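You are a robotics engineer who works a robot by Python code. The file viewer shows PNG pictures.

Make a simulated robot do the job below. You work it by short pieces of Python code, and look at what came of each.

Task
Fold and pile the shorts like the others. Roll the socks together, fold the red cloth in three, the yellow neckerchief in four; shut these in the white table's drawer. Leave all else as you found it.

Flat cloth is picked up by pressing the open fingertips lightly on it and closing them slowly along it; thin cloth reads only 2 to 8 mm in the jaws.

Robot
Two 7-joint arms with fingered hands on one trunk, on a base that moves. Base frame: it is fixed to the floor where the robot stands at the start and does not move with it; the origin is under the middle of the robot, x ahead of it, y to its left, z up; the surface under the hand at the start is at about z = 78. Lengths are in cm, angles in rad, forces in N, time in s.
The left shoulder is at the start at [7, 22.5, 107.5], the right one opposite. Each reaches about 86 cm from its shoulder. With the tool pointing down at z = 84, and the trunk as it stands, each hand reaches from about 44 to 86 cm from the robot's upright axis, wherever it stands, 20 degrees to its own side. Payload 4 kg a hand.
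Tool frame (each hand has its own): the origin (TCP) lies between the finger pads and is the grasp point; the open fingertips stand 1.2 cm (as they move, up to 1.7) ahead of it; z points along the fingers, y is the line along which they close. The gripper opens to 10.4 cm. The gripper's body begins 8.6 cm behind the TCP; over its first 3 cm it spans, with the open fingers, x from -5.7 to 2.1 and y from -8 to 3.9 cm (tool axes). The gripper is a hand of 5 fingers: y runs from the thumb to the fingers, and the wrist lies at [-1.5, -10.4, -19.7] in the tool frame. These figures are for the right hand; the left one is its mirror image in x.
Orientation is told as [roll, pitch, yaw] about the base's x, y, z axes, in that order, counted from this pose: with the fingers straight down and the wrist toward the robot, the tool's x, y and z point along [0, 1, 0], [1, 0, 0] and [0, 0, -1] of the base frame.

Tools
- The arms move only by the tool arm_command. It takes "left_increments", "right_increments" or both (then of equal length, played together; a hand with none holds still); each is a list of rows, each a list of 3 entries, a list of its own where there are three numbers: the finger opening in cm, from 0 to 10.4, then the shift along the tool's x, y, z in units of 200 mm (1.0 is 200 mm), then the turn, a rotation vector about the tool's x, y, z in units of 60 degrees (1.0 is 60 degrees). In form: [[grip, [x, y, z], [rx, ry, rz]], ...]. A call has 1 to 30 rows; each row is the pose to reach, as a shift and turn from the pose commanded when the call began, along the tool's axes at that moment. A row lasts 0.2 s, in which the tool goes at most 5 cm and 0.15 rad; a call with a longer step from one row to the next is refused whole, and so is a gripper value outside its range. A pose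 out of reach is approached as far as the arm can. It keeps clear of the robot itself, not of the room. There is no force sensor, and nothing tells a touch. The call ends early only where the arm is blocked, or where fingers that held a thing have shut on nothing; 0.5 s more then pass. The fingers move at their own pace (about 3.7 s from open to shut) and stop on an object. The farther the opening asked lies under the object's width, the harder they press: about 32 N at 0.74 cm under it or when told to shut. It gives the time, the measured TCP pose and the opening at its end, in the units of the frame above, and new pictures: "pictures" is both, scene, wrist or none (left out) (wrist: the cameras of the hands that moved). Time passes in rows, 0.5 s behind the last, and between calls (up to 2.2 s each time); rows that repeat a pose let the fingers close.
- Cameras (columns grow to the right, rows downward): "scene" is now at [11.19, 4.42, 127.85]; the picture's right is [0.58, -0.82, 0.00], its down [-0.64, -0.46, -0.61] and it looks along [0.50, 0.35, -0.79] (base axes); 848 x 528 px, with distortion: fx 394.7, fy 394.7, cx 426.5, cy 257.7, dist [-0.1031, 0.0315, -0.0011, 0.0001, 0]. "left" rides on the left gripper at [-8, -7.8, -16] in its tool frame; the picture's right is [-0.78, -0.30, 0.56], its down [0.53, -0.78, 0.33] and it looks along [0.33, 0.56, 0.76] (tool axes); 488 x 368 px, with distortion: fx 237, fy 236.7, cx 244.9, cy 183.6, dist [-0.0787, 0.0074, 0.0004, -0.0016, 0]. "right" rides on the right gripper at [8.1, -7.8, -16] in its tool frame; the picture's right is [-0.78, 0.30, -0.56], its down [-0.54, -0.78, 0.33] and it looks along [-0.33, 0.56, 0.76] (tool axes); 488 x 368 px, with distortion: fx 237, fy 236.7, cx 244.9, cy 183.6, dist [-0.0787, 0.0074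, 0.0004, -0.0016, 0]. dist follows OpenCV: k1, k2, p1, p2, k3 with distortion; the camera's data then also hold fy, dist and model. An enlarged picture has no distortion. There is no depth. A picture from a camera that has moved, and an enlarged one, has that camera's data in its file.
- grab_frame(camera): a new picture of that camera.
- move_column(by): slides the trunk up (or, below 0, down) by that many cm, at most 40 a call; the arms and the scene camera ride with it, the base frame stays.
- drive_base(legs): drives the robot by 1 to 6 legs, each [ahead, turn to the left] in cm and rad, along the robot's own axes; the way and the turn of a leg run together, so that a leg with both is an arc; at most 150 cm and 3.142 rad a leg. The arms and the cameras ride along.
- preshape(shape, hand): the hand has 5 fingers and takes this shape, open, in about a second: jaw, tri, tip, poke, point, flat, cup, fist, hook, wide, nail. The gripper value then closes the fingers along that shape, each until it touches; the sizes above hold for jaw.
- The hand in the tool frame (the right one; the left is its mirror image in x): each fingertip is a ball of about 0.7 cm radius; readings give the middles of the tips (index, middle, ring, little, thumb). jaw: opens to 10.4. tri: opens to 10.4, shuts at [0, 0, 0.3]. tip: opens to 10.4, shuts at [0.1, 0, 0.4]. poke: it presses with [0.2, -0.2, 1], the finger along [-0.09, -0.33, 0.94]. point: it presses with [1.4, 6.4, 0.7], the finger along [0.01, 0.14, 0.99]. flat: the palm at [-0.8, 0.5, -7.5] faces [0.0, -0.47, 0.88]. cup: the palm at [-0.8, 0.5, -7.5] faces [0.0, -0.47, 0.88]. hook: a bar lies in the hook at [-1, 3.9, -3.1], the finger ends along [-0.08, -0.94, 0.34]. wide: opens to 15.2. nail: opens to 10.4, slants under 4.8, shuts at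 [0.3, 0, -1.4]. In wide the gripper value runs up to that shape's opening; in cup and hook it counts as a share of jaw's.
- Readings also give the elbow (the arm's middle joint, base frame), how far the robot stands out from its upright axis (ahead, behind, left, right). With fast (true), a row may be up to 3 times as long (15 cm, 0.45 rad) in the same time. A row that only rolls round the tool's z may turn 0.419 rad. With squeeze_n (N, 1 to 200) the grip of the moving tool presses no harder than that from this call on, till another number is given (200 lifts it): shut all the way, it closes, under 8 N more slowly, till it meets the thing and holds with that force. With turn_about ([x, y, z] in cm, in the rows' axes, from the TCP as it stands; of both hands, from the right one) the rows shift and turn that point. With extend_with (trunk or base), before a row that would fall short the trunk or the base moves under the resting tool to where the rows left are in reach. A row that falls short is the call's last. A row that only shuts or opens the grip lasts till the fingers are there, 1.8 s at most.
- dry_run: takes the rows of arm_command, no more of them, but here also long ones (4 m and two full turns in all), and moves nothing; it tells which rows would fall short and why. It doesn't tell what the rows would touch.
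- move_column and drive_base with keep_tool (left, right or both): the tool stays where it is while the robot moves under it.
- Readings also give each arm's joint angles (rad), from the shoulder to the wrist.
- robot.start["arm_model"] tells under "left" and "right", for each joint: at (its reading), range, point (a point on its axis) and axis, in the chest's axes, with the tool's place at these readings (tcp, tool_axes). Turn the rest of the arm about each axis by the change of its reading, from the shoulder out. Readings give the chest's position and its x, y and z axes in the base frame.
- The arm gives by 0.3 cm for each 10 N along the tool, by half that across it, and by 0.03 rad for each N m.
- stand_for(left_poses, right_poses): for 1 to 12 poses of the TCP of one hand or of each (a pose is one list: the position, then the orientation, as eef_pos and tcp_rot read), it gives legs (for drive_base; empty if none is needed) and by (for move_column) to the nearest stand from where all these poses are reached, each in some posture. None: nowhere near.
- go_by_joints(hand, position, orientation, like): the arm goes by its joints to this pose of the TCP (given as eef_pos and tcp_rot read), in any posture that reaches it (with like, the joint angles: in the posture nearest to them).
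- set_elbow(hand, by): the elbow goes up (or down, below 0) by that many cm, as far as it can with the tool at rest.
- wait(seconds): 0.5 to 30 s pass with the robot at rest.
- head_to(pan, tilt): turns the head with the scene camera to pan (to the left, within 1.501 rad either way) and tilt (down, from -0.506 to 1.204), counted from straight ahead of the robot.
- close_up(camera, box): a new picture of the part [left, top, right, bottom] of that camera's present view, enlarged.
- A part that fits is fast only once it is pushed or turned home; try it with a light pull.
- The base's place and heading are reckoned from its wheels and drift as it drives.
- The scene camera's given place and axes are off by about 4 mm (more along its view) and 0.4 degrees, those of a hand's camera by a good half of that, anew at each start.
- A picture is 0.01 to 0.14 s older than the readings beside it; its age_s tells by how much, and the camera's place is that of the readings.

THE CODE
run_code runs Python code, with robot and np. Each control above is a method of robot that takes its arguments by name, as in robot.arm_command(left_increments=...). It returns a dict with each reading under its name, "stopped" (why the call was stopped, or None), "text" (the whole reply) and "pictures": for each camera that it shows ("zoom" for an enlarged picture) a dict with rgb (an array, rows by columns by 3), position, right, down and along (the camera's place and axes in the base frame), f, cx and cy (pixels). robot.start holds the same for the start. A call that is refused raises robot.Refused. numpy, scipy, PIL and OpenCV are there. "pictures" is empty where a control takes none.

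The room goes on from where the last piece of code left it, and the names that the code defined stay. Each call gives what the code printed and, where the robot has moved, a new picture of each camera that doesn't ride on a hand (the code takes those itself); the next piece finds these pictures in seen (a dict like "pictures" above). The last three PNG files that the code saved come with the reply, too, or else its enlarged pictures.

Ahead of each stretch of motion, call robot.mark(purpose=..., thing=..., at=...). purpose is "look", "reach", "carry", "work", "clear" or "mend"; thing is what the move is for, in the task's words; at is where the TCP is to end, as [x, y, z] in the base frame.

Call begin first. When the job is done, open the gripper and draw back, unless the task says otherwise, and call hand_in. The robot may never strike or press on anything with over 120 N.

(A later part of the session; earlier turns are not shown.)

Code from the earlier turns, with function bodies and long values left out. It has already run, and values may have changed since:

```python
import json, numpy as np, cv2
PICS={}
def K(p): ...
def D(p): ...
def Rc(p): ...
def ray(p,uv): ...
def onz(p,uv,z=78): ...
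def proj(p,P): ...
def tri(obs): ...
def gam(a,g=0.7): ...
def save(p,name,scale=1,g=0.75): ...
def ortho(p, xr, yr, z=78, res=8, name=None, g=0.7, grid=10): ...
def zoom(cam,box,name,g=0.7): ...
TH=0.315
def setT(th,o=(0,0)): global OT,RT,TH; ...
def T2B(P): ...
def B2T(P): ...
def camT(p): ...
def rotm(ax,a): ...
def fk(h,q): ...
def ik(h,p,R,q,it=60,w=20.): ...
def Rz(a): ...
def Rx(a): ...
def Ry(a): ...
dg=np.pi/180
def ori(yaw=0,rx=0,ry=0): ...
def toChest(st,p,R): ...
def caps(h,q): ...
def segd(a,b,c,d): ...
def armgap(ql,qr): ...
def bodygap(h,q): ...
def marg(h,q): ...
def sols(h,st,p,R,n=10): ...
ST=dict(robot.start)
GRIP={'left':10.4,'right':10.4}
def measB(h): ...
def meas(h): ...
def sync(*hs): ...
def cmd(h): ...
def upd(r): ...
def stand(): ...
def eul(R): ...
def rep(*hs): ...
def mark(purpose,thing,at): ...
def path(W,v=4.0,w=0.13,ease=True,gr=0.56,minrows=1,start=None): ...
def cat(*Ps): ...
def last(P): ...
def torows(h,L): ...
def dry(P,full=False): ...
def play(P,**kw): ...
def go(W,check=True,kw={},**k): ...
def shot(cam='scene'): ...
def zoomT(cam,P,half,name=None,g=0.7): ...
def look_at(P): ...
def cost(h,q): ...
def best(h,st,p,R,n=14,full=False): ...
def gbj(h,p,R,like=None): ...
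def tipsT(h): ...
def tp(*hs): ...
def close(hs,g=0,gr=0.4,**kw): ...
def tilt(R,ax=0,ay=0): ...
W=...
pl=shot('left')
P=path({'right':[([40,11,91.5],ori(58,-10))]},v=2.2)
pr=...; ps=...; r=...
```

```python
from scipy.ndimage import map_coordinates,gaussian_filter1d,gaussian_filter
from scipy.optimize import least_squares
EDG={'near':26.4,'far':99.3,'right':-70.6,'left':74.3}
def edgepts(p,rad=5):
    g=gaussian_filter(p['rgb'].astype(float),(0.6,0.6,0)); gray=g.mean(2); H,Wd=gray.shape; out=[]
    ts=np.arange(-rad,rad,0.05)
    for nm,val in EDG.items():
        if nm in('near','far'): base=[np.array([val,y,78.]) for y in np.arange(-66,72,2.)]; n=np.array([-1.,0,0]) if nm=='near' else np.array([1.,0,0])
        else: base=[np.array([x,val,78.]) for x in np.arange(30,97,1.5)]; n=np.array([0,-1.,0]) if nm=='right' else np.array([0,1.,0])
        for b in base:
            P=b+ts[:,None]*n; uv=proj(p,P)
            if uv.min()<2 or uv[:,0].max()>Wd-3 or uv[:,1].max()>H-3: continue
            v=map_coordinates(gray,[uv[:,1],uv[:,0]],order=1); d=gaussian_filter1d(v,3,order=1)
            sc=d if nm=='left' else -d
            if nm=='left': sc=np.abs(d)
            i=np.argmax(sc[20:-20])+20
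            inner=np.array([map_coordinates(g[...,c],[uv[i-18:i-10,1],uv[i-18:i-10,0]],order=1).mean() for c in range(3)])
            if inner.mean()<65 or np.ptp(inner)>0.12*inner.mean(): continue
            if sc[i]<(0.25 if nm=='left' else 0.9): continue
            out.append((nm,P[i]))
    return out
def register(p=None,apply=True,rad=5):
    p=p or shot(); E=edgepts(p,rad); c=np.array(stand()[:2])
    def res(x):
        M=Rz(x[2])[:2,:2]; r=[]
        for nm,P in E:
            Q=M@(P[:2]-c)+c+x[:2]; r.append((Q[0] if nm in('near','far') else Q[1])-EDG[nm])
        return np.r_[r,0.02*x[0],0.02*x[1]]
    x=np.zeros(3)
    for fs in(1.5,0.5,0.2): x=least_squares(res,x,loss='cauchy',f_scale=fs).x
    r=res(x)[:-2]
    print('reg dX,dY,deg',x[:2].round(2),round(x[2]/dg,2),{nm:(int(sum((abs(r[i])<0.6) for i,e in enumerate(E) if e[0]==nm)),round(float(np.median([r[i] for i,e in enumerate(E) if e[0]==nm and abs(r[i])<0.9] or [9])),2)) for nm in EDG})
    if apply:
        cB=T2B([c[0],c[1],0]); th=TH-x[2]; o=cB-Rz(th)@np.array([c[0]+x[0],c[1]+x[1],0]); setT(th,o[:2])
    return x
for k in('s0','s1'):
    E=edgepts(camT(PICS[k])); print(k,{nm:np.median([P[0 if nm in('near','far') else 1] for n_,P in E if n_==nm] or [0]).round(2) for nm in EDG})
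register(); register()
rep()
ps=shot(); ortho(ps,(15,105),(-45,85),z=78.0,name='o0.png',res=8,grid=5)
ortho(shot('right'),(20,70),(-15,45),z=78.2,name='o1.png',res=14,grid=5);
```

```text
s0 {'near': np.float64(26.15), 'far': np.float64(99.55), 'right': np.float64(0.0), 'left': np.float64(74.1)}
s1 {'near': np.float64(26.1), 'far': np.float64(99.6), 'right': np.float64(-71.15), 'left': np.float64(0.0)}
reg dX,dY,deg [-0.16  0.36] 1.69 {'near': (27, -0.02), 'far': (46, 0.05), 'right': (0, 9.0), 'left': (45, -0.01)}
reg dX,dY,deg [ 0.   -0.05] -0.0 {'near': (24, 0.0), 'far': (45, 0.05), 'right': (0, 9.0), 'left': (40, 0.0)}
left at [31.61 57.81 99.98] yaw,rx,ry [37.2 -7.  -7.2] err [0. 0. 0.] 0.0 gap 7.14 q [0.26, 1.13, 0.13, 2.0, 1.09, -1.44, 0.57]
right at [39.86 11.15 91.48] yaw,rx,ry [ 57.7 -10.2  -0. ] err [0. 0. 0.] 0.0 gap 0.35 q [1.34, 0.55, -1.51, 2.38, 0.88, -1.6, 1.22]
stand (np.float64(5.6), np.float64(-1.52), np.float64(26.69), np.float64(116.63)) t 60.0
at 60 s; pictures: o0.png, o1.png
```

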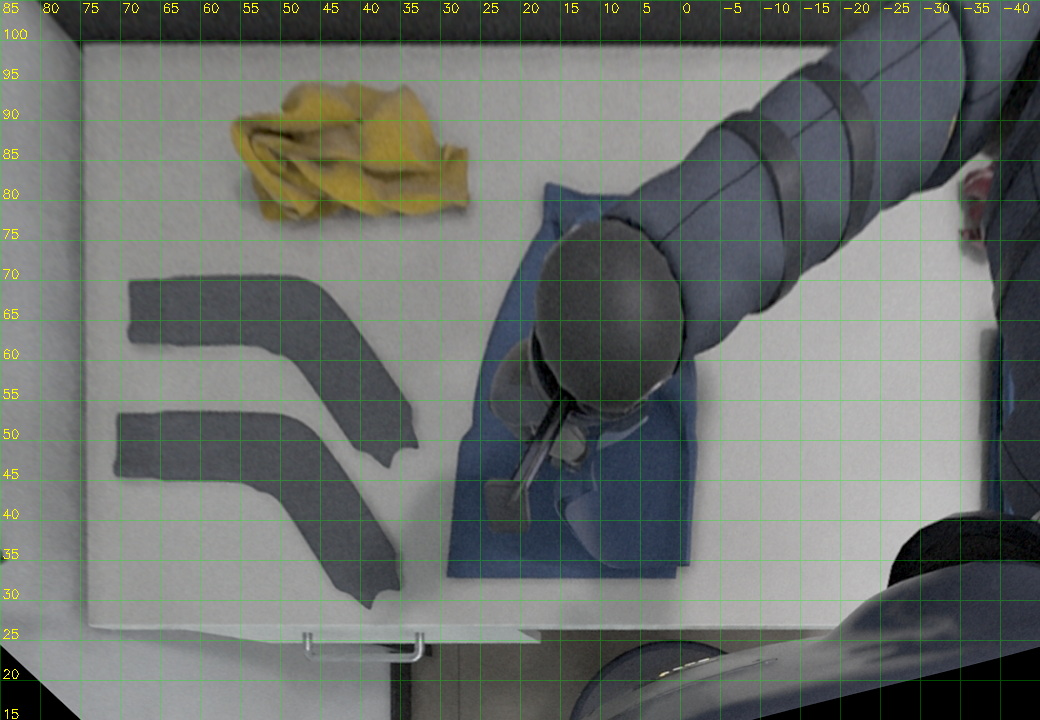

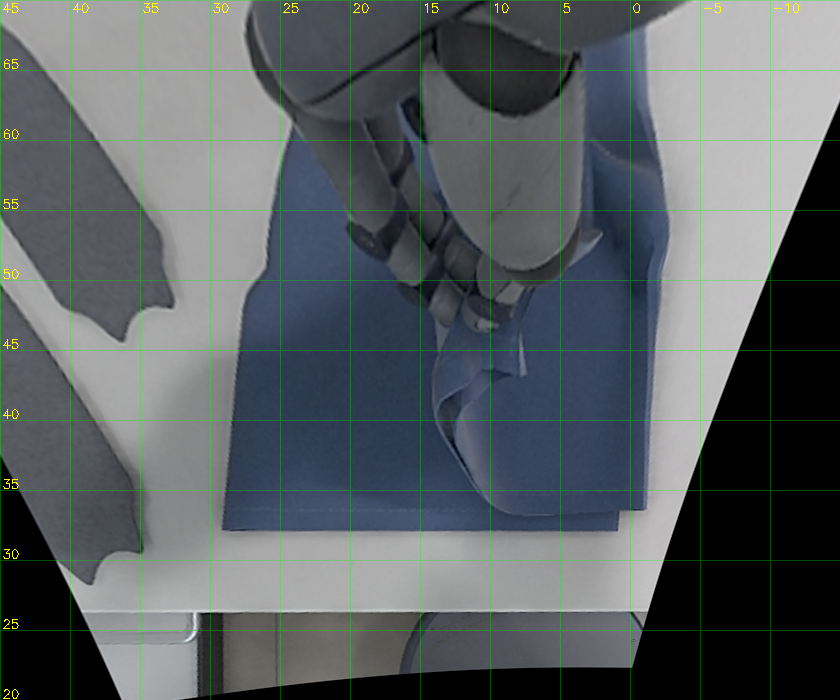

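```python
P=path({'right':[([38.3,18,87.5],ori(62,-25)),([36.6,24.5,82],ori(66,-42))]},v=2); r=dry(P)
if 'every row' in r['text']:
    play(P); rep('right'); tp('right')
    ps=shot(); ortho(ps,(20,90),(-15,45),z=78.3,name='o0.png',res=12,grid=5)
    ortho(shot('right'),(20,70),(-15,45),z=78.3,name='o1.png',res=14,grid=5); save(shot('left'),'l.png',2)
```

```text
dry(11 rows): every row is in reach
right fingertips at the last pose, as now bent (base frame): [[28.3, 34.3, 80.9], [29.6, 34.2, 81.5], [31.2, 33.9, 82.5], [32.4, 34.8, 83.7], [28.3, 33.4, 82.2]]
right at [36.59 24.48 82.01] yaw,rx,ry [ 66.3 -42.2  -0.2] err [-0.01 -0.02  0.01] 0.005 gap 0.35 q [1.28, -0.17, -1.68, 1.39, 1.14, -1.69, 0.8]
stand (np.float64(5.59), np.float64(-1.5), np.float64(26.69), np.float64(116.65)) t 62.5
right tips [[0.48, 1.03, 0.38], [-1.0, 0.86, 0.27], [-2.68, 0.37, 0.12], [-4.19, 0.53, -1.27], [0.17, -0.36, -0.01]] low z [80.27 80.86 81.73 83.07 81.49]
at 63 s; pictures: scene, o0.png, o1.png, l.png
```

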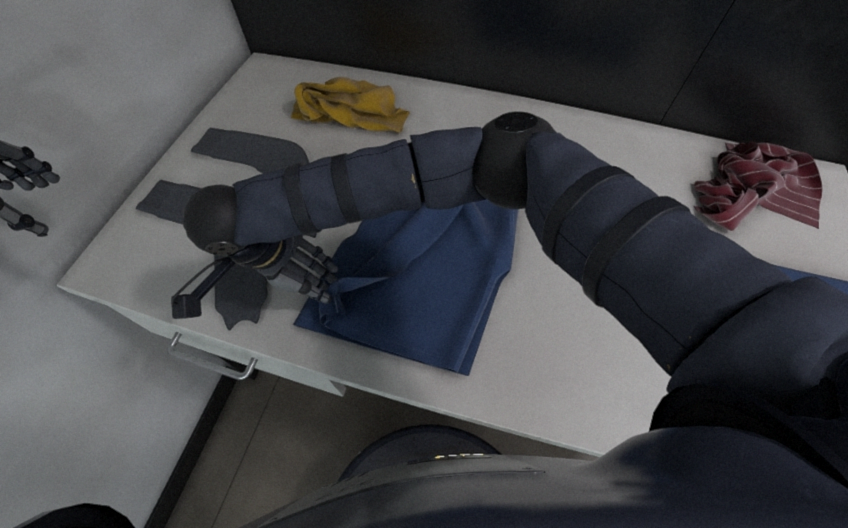

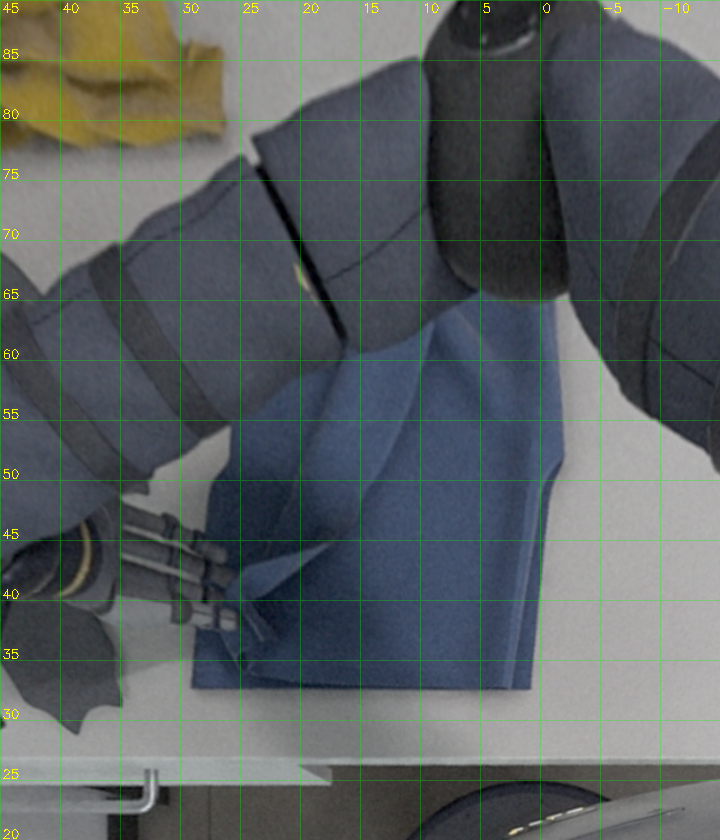

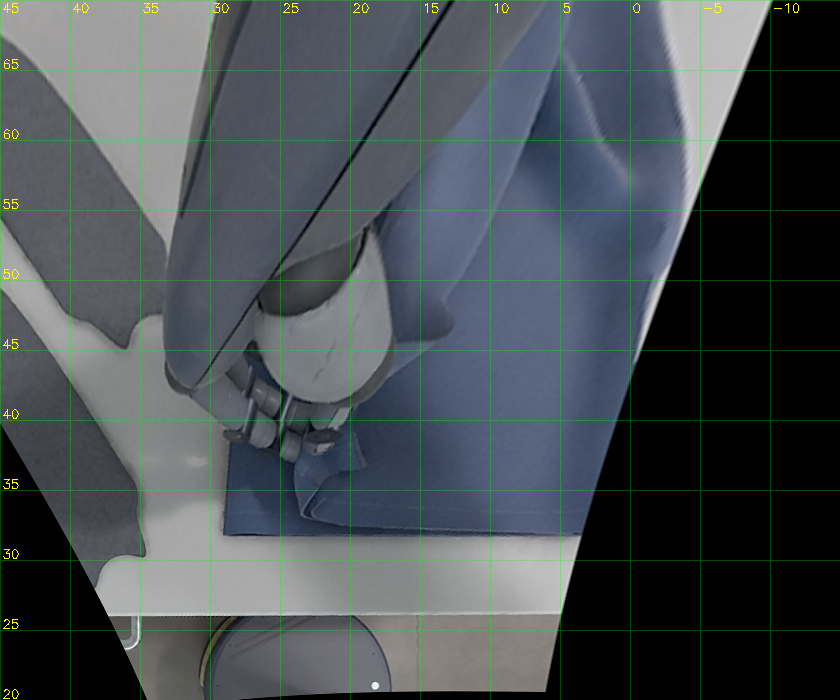

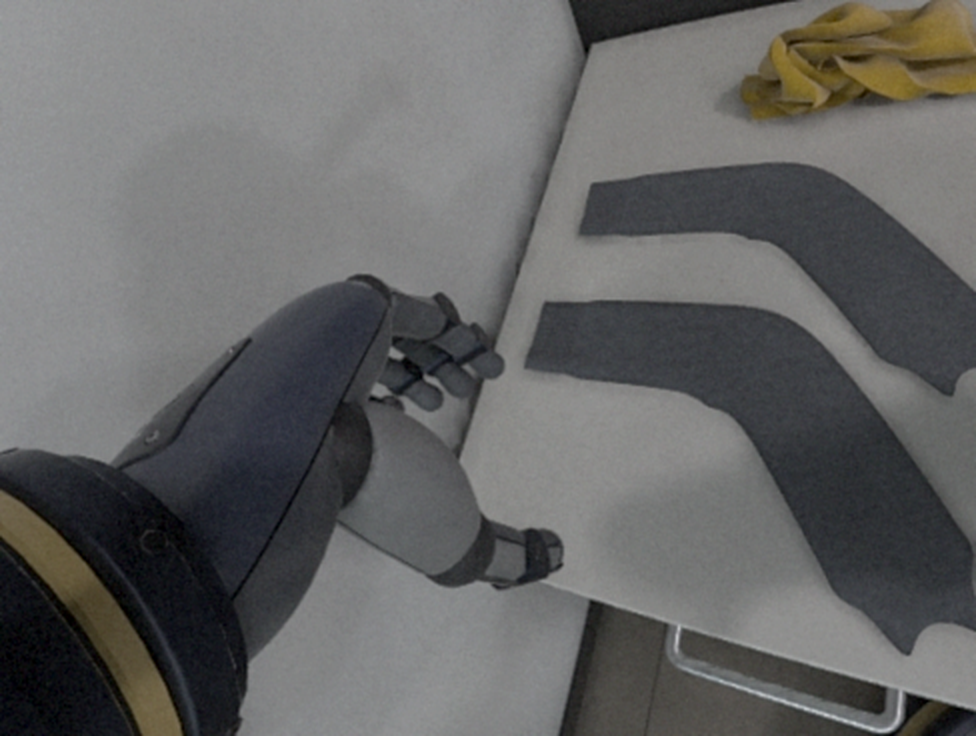

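```python
mark('clear','shorts',[35,31,84])
P=path({'right':[([36.6,24.5,82],None,2.2),([35.3,29.5,82],ori(68,-38),3.2),([35,31,86],ori(68,-28),4.5)]},v=1.5); r=dry(P)
if 'every row' in r['text']:
    play(P); rep('right')
    ps=shot(); ortho(ps,(20,90),(-15,45),z=78.3,name='o0.png',res=12,grid=5)
    save(shot('right'),'r.png',2)
```

```text
dry(13 rows): every row is in reach
right fingertips at the last pose, as now bent (base frame): [[24.8, 40.3, 85.1], [26.2, 40.1, 85.5], [27.8, 39.7, 86.2], [29.1, 40.3, 87.6], [24.9, 39.2, 86.2]]
right at [34.98 30.98 86.05] yaw,rx,ry [ 68.2 -28.   -0.3] err [-0.02 -0.02  0.05] 0.005 gap 4.49 q [1.32, -0.2, -1.58, 1.41, 1.06, -1.58, 0.83]
stand (np.float64(5.6), np.float64(-1.52), np.float64(26.69), np.float64(116.65)) t 66.3
at 66 s; pictures: scene, o0.png, r.png
```

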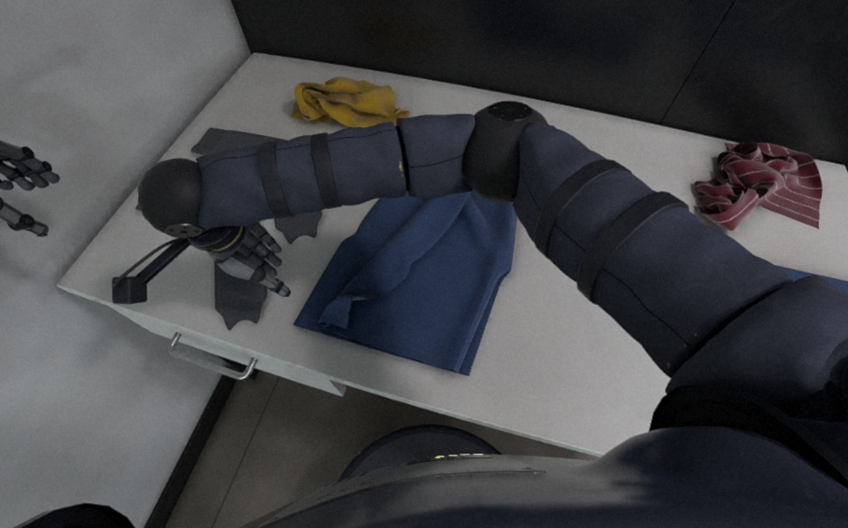

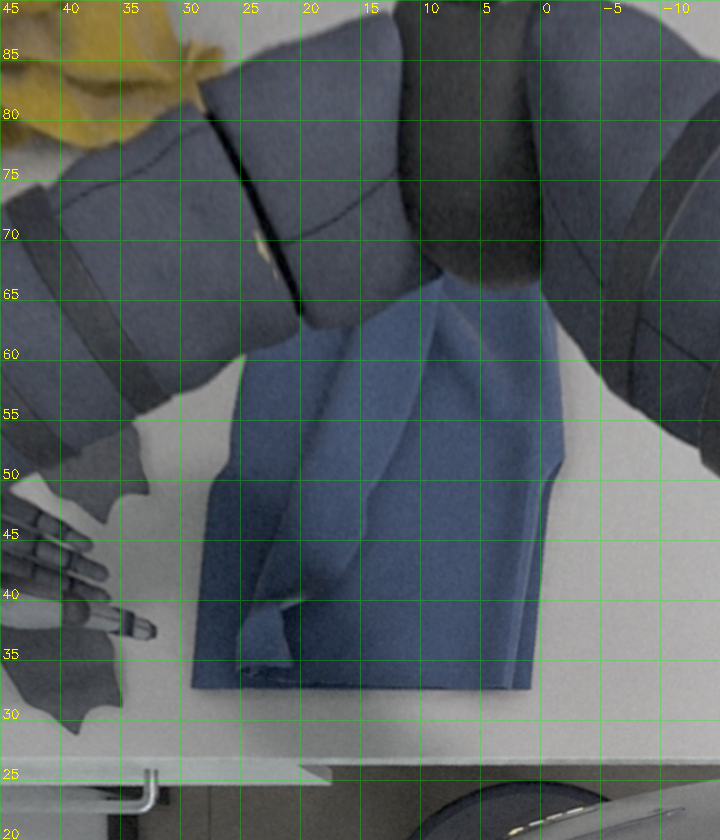

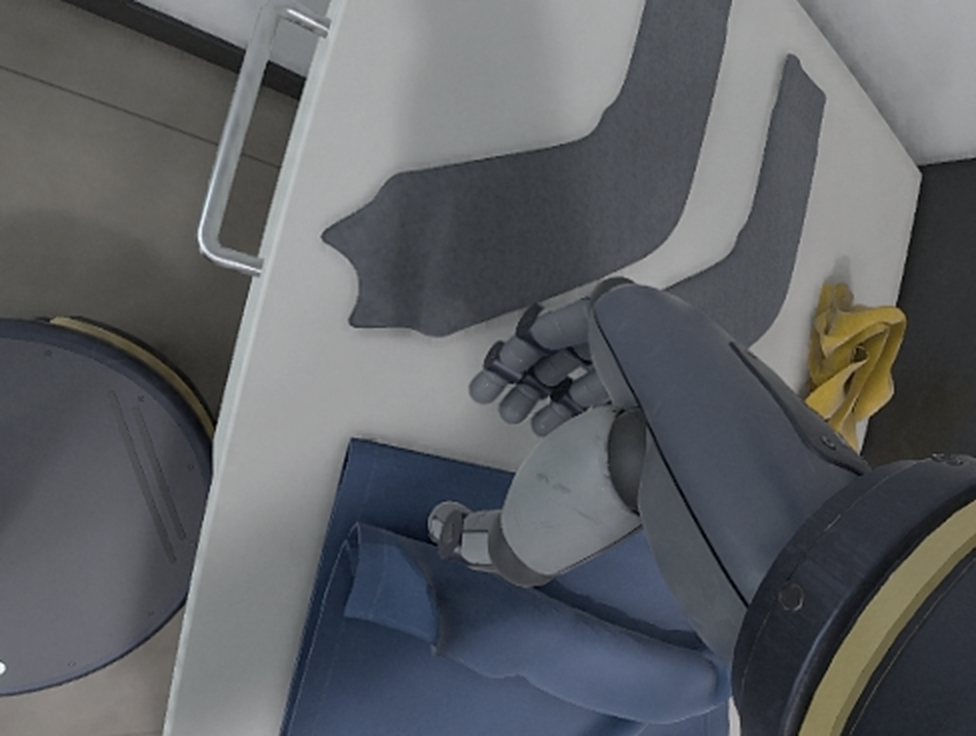

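```python
mark('mend','shorts',[50,-2,98])
P=path({'right':[([40,22,92],ori(58,-12),5),([54,-4,97],ori(40,0),6)]}); r=dry(P)
if 'every row' in r['text']:
    play(P); rep('right')
    ps=shot(); pz=zoomT('scene',[56,14,78],190); ortho(pz,(25,90),(-15,40),z=78.6,name='o0.png',res=13,grid=5)
    pr=shot('right'); save(pr,'r.png',2); ortho(pr,(25,90),(-15,40),z=78.6,name='o1.png',res=13,grid=5)
```

```text
dry(13 rows): every row is in reach
right fingertips at the last pose, as now bent (base frame): [[54.3, 14.0, 96.6], [55.7, 13.1, 96.6], [57.2, 12.2, 96.9], [58.5, 11.6, 98.2], [51.5, 8.7, 96.7]]
right at [54.03 -4.05 97.02] yaw,rx,ry [40.   0.2 -0. ] err [ 0.03 -0.05  0.02] 0.003 gap 5.81 q [1.3, 1.35, -1.27, 2.44, 1.06, -1.22, 0.92]
stand (np.float64(5.6), np.float64(-1.55), np.float64(26.7), np.float64(116.52)) t 69.3
at 69 s; pictures: scene, o0.png, r.png, o1.png
```

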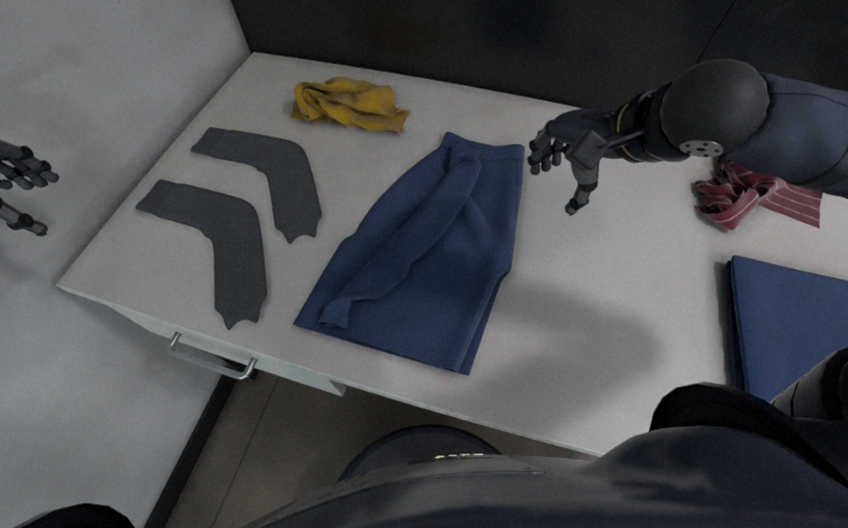

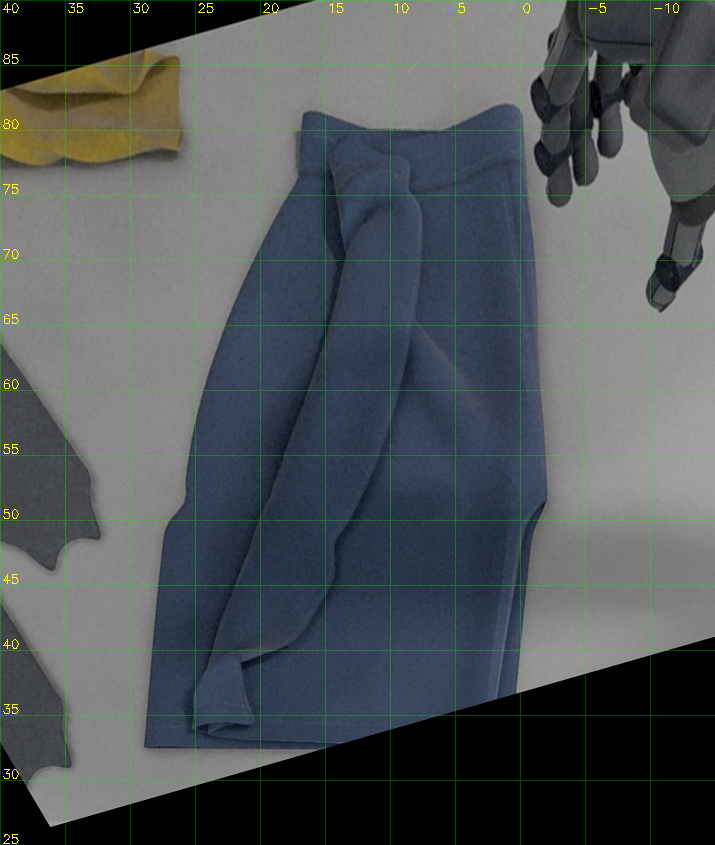

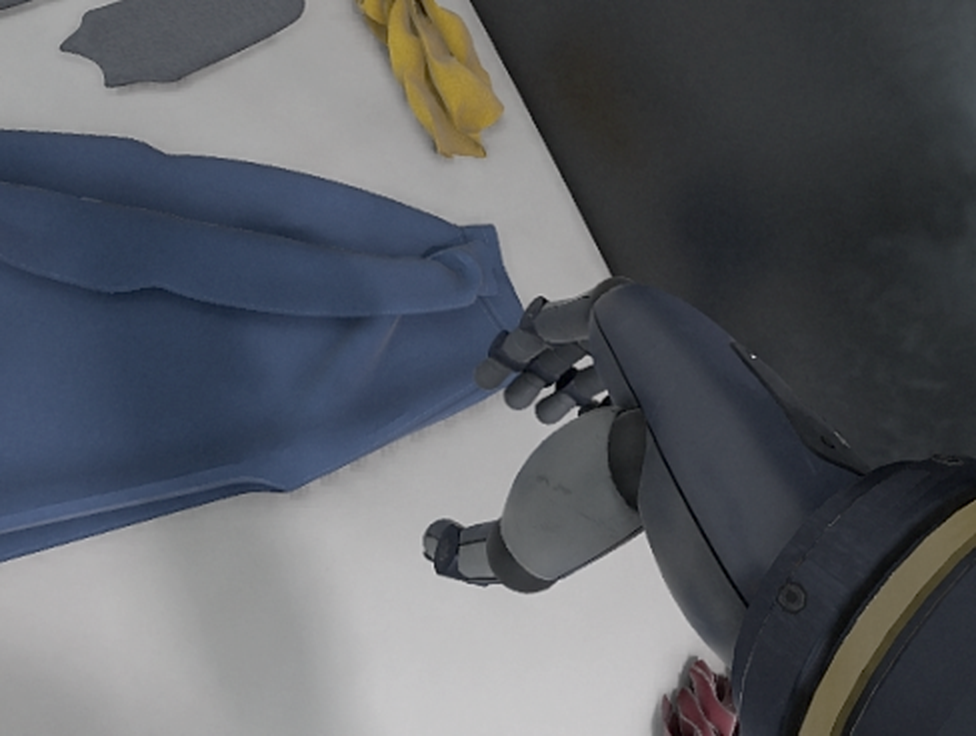

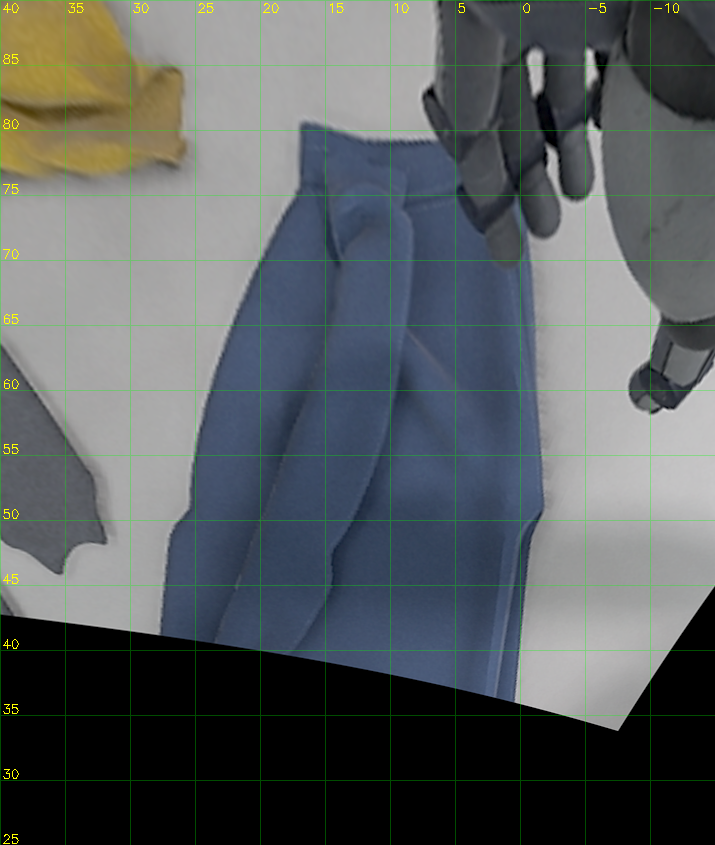

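```python
r=upd(robot.preshape(shape='flat',hand='right')); print(ST['right_fingertips'],ST['right_finger_gap']); GRIP['right']=10.4; rep('right')
pz=zoomT('scene',[56,14,79],60,'z1.png'); pq=zoomT('right',[56,12,79],90,'r.png')
print(tri([(camT(robot.close_up(camera='scene',box=[330,150,530,350])['pictures']['zoom']),(0,0)),(pr,(0,0))]) if 0 else '')
```

```text
[[1.05, 9.53, -2.34], [-1.11, 9.86, -1.23], [-3.17, 9.49, -2.04], [-5.38, 7.39, -3.25], [4.59, 5.43, -4.58]] 9.59
right at [54.03 -4.   97.04] yaw,rx,ry [40.   0.1 -0.1] err [0.03 0.   0.04] 0.002 gap 9.59 q [1.3, 1.35, -1.27, 2.44, 1.06, -1.22, 0.92]
stand (np.float64(5.6), np.float64(-1.53), np.float64(26.69), np.float64(116.52)) t 70.2
at 70 s; pictures: scene, z1.png, r.png
```

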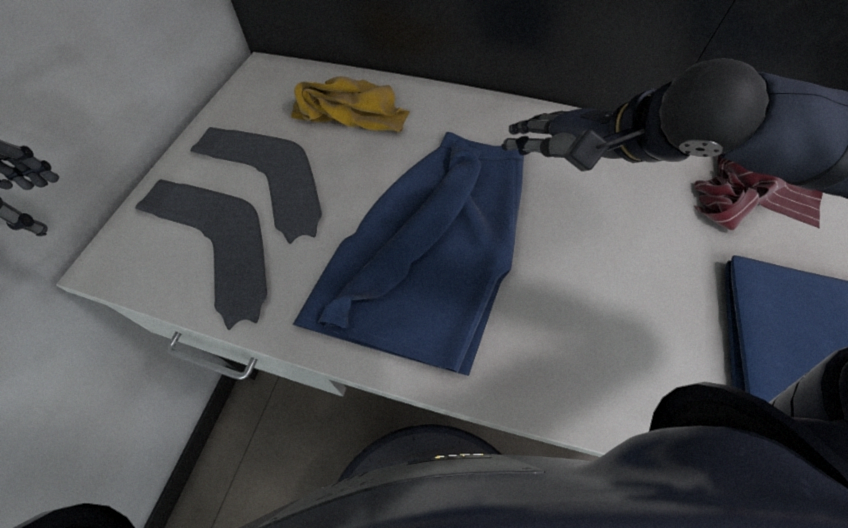

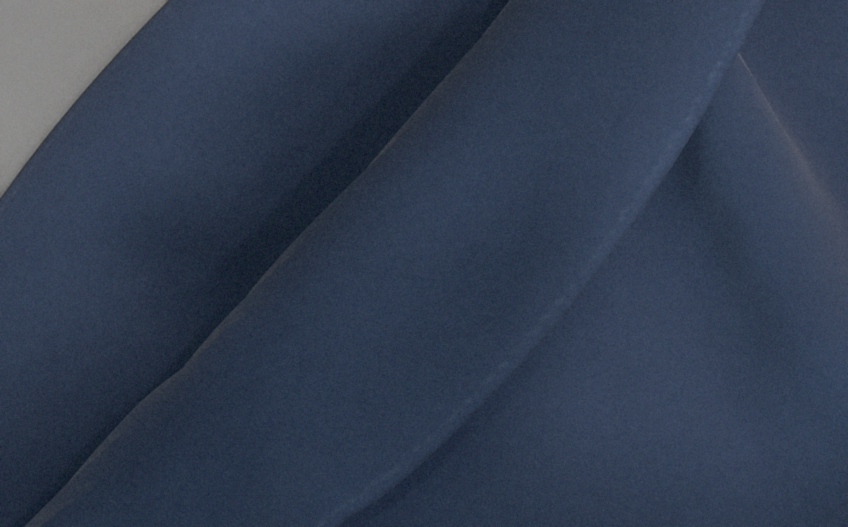

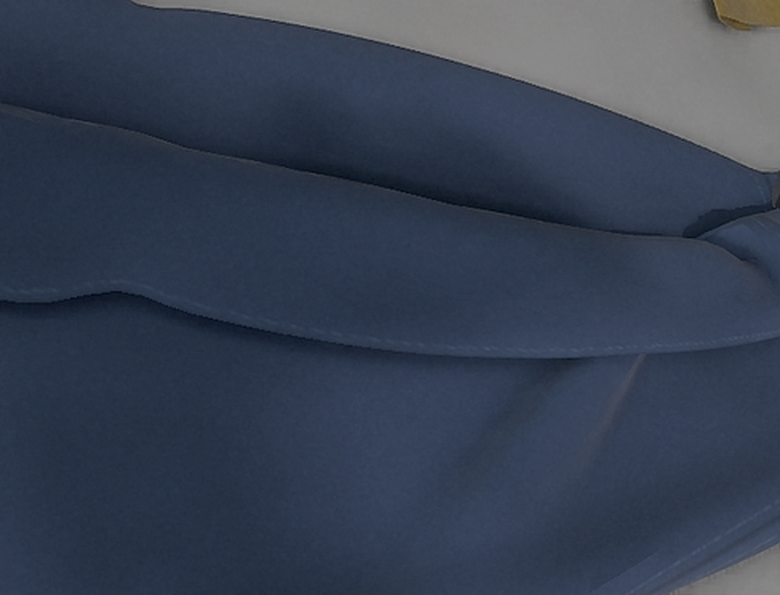

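```python
def at(P,R,ref): return np.array(P,float)-R@np.array(ref,float)
MID=[-1.11,9.86,-1.23]
R=ori(74)
mark('mend','shorts',at([60,25,79.8],R,MID))
P=cat(path({'right':[(at([53.3,4.5,83],R,MID),R),(at([54,7,79.5],R,MID),R)]}))
P2=path({'right':[(at([57,17,79.5],R,MID),R)]},v=1.5,start=last(P))
P3=path({'right':[(at([60,27,79.8],R,MID),R)]},v=1.5,start=last(P2))
r=dry(cat(P,P2,P3))
if 'every row' in r['text']:
    play(cat(P,P2)); rep('right')
    pz=zoomT('scene',[56,14,78],120,'z1.png'); save(shot('right'),'r.png',2)
```

```text
dry(28 rows): every row is in reach
right fingertips at the last pose, as now bent (base frame): [[48.0, 42.4, 80.9], [50.2, 42.8, 79.8], [52.3, 42.4, 80.7], [54.5, 40.2, 81.9], [44.5, 38.2, 83.2]]
right at [53.25  7.83 78.29] yaw,rx,ry [73.9  0.   0.1] err [0.03 0.   0.02] 0.002 gap 9.59 q [1.03, 0.92, -1.52, 1.98, 0.87, -0.74, 0.4]
stand (np.float64(5.6), np.float64(-1.53), np.float64(26.69), np.float64(116.6)) t 74.5
at 75 s; pictures: scene, z1.png, r.png
```

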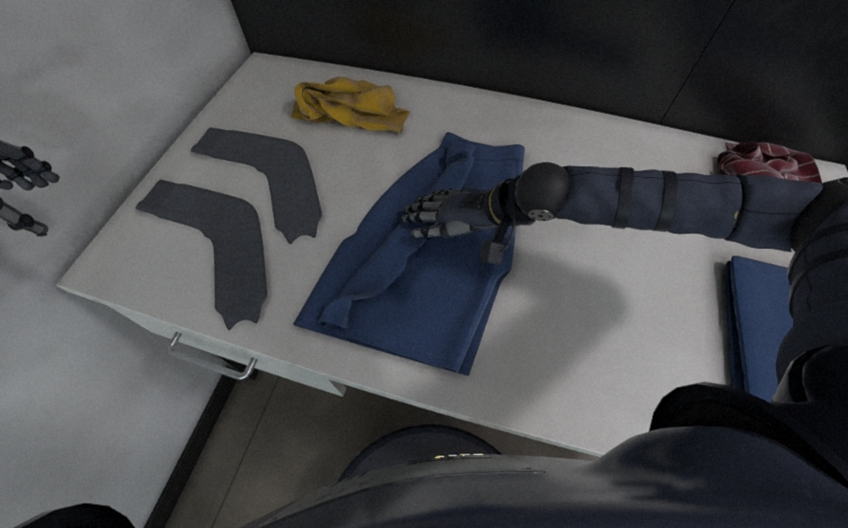

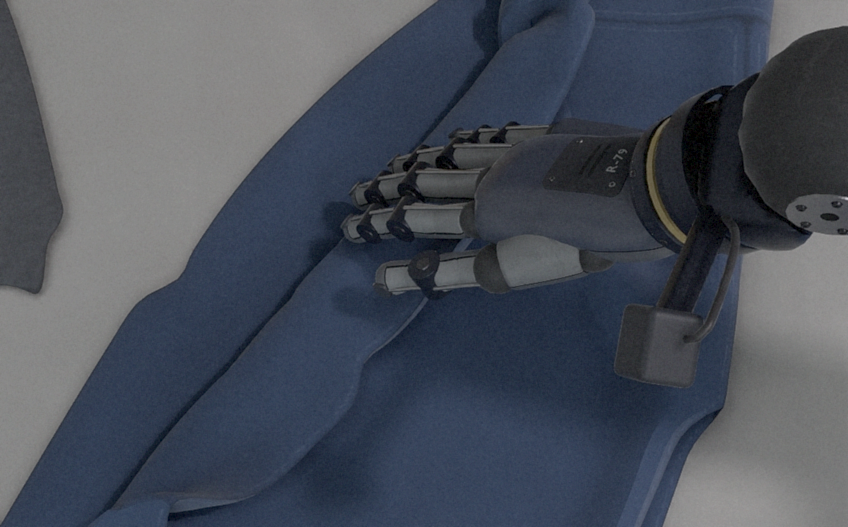

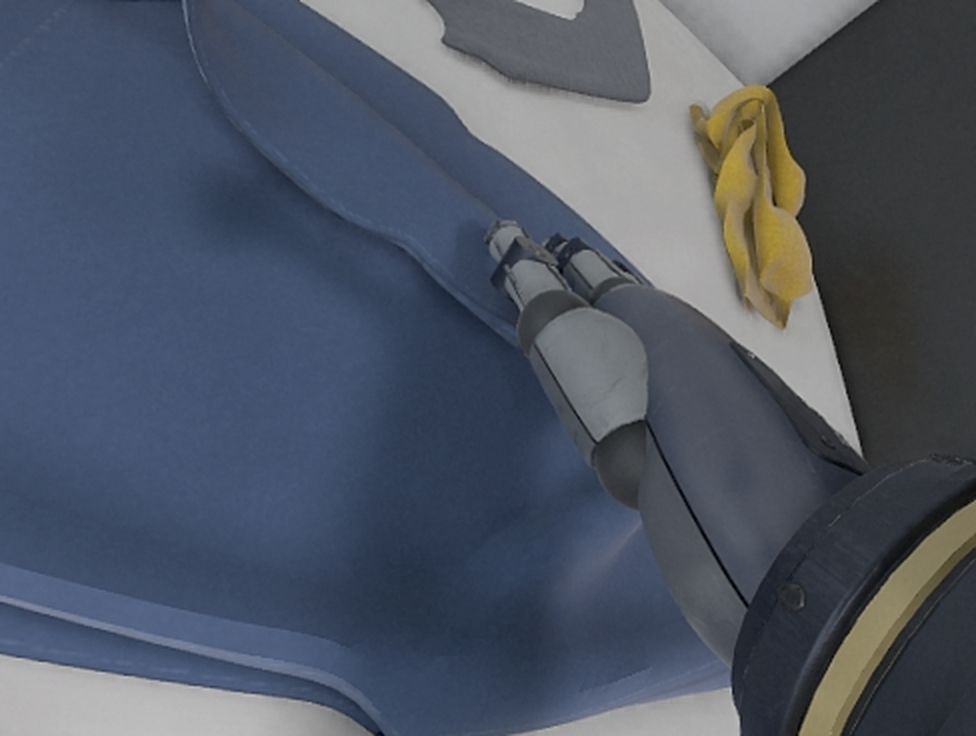

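```python
R=ori(74)
P=path({'right':[(at([56,14,82],R,MID),R),(at([54.8,9.7,81.5],R,MID),R),(at([54.8,9.7,79.1],R,MID),R)]},v=2.5)
P2=path({'right':[(at([56.6,16,79.15],R,MID),R)]},v=1.0,start=last(P))
play(cat(P,P2)); rep('right'); tp('right')
pz=zoomT('scene',[56,14,78],120,'z1.png'); save(shot('right'),'r.png',2)
```

```text
right at [52.8   6.78 77.93] yaw,rx,ry [73.9  0.   0.1] err [-0.01 -0.04  0.01] 0.002 gap 9.59 q [1.01, 0.96, -1.53, 2.0, 0.86, -0.72, 0.4]
stand (np.float64(5.6), np.float64(-1.54), np.float64(26.69), np.float64(116.66)) t 78.4
right tips [[1.06, 9.62, -2.32], [-0.96, 10.53, -1.88], [-3.3, 9.76, -2.44], [-5.54, 7.66, -3.6], [4.05, 5.66, -4.68]] low z [79.55 79.11 79.66 80.82 81.92]
at 78 s; pictures: scene, z1.png, r.png
```

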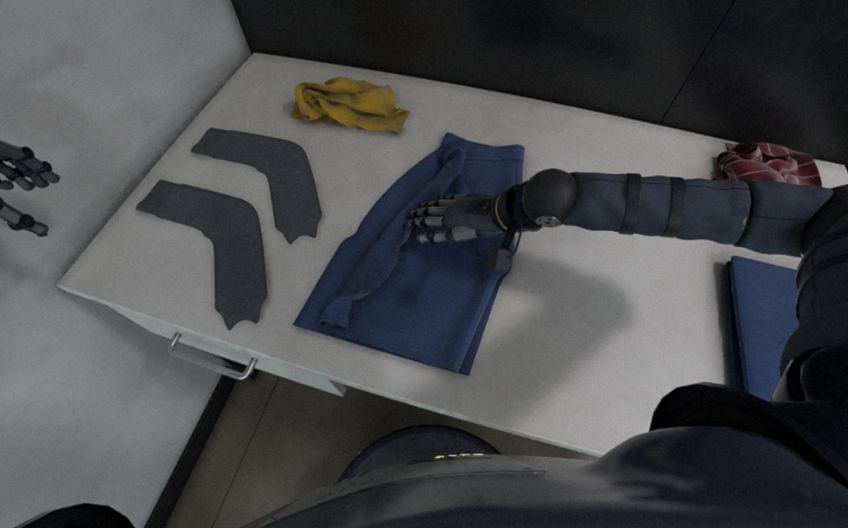

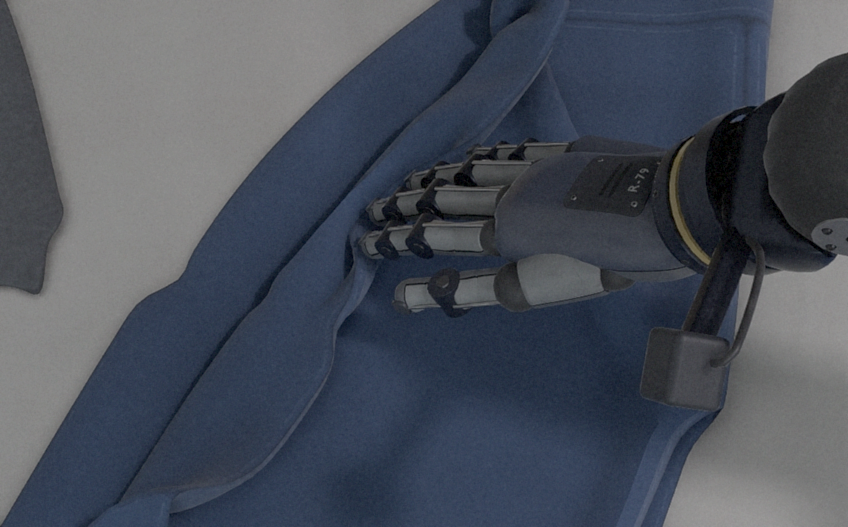

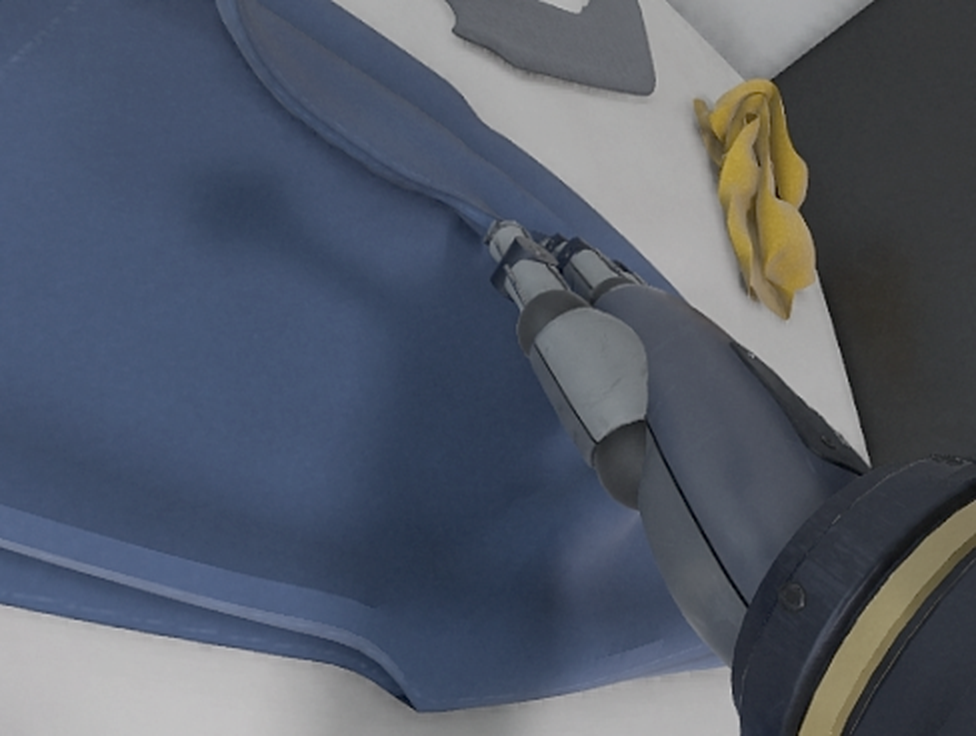

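```python
P=path({'right':[(at([57.6,19.5,79.0],R,MID),R),(at([59.3,25.5,78.9],R,MID),R)]},v=1.0)
play(P); rep('right'); tp('right')
pz=zoomT('scene',[56,14,78],150,'z1.png'); save(shot('right'),'r.png',2)
```

```text
right at [55.54 16.38 77.73] yaw,rx,ry [73.9 -0.1  0.2] err [0.02 0.05 0.06] 0.004 gap 9.59 q [1.08, 0.66, -1.52, 1.72, 0.92, -0.77, 0.38]
stand (np.float64(5.6), np.float64(-1.52), np.float64(26.69), np.float64(116.68)) t 81.1
right tips [[1.06, 9.62, -2.32], [-0.96, 10.53, -1.88], [-3.3, 9.76, -2.44], [-5.54, 7.66, -3.6], [4.05, 5.66, -4.68]] low z [79.33 78.89 79.44 80.6  81.71]
at 81 s; pictures: scene, z1.png, r.png
```

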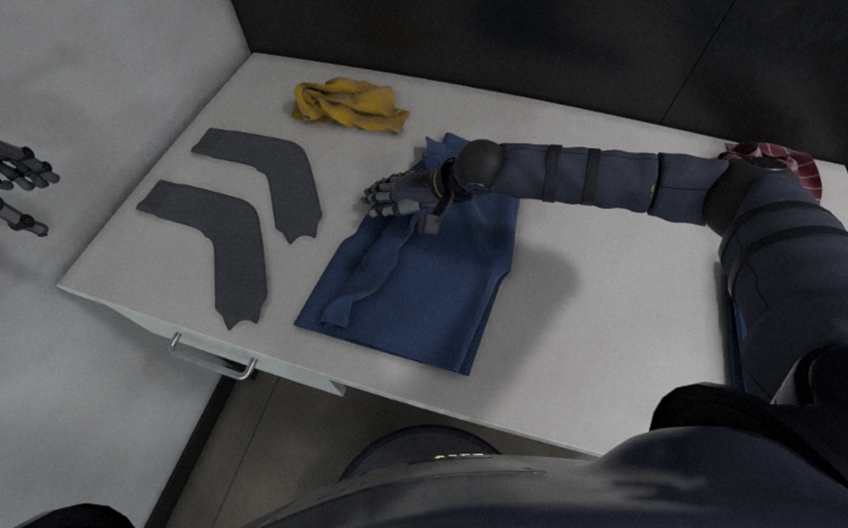

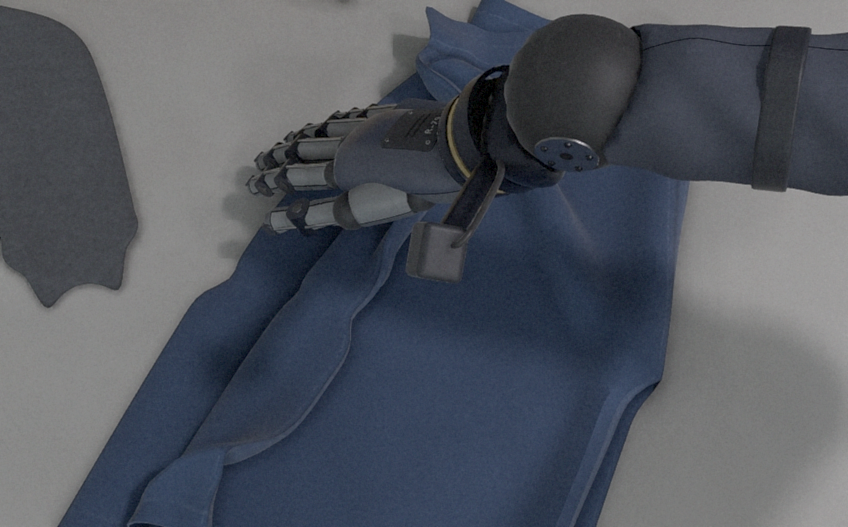

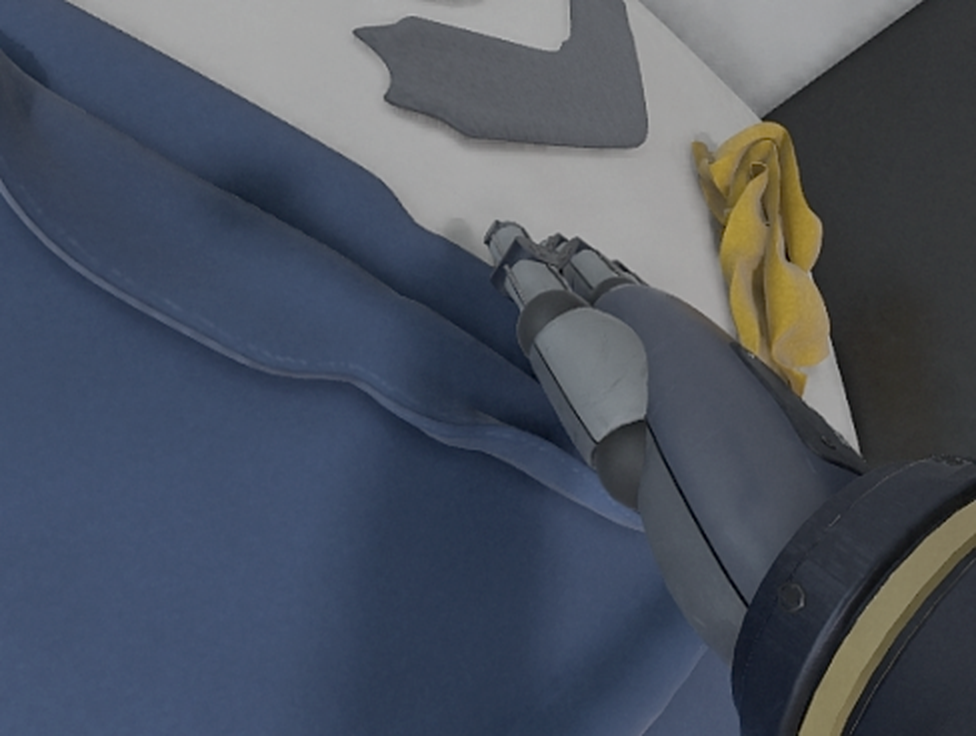

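```python
MID=[-0.96,10.53,-1.88]
R=ori(76)
P=path({'right':[(at([58,24,84],R,MID),R),(at([46,6,86],R,MID),R)]}); r=dry(P); play(P); rep('right')
pz=zoomT('scene',[56,14,78],190); ortho(pz,(25,90),(-15,40),z=78.6,name='o0.png',res=13,grid=5)
pr=shot('right'); save(pr,'r.png',2); zoomT('scene',[70,14,79],70,'z1.png');
```

```text
dry(9 rows): every row is in reach
right fingertips at the last pose, as now bent (base frame): [[40.7, 17.6, 86.5], [42.7, 18.7, 86.0], [45.0, 18.0, 86.5], [47.3, 15.9, 87.7], [37.9, 13.5, 88.8]]
right at [42.52 -3.97 84.08] yaw,rx,ry [75.9  0.1 -0.1] err [-0.    0.02 -0.04] 0.003 gap 9.59 q [0.95, 1.4, -1.54, 2.51, 0.73, -0.73, 0.48]
stand (np.float64(5.58), np.float64(-1.56), np.float64(26.7), np.float64(116.7)) t 83.3
at 83 s; pictures: scene, o0.png, r.png, z1.png
```

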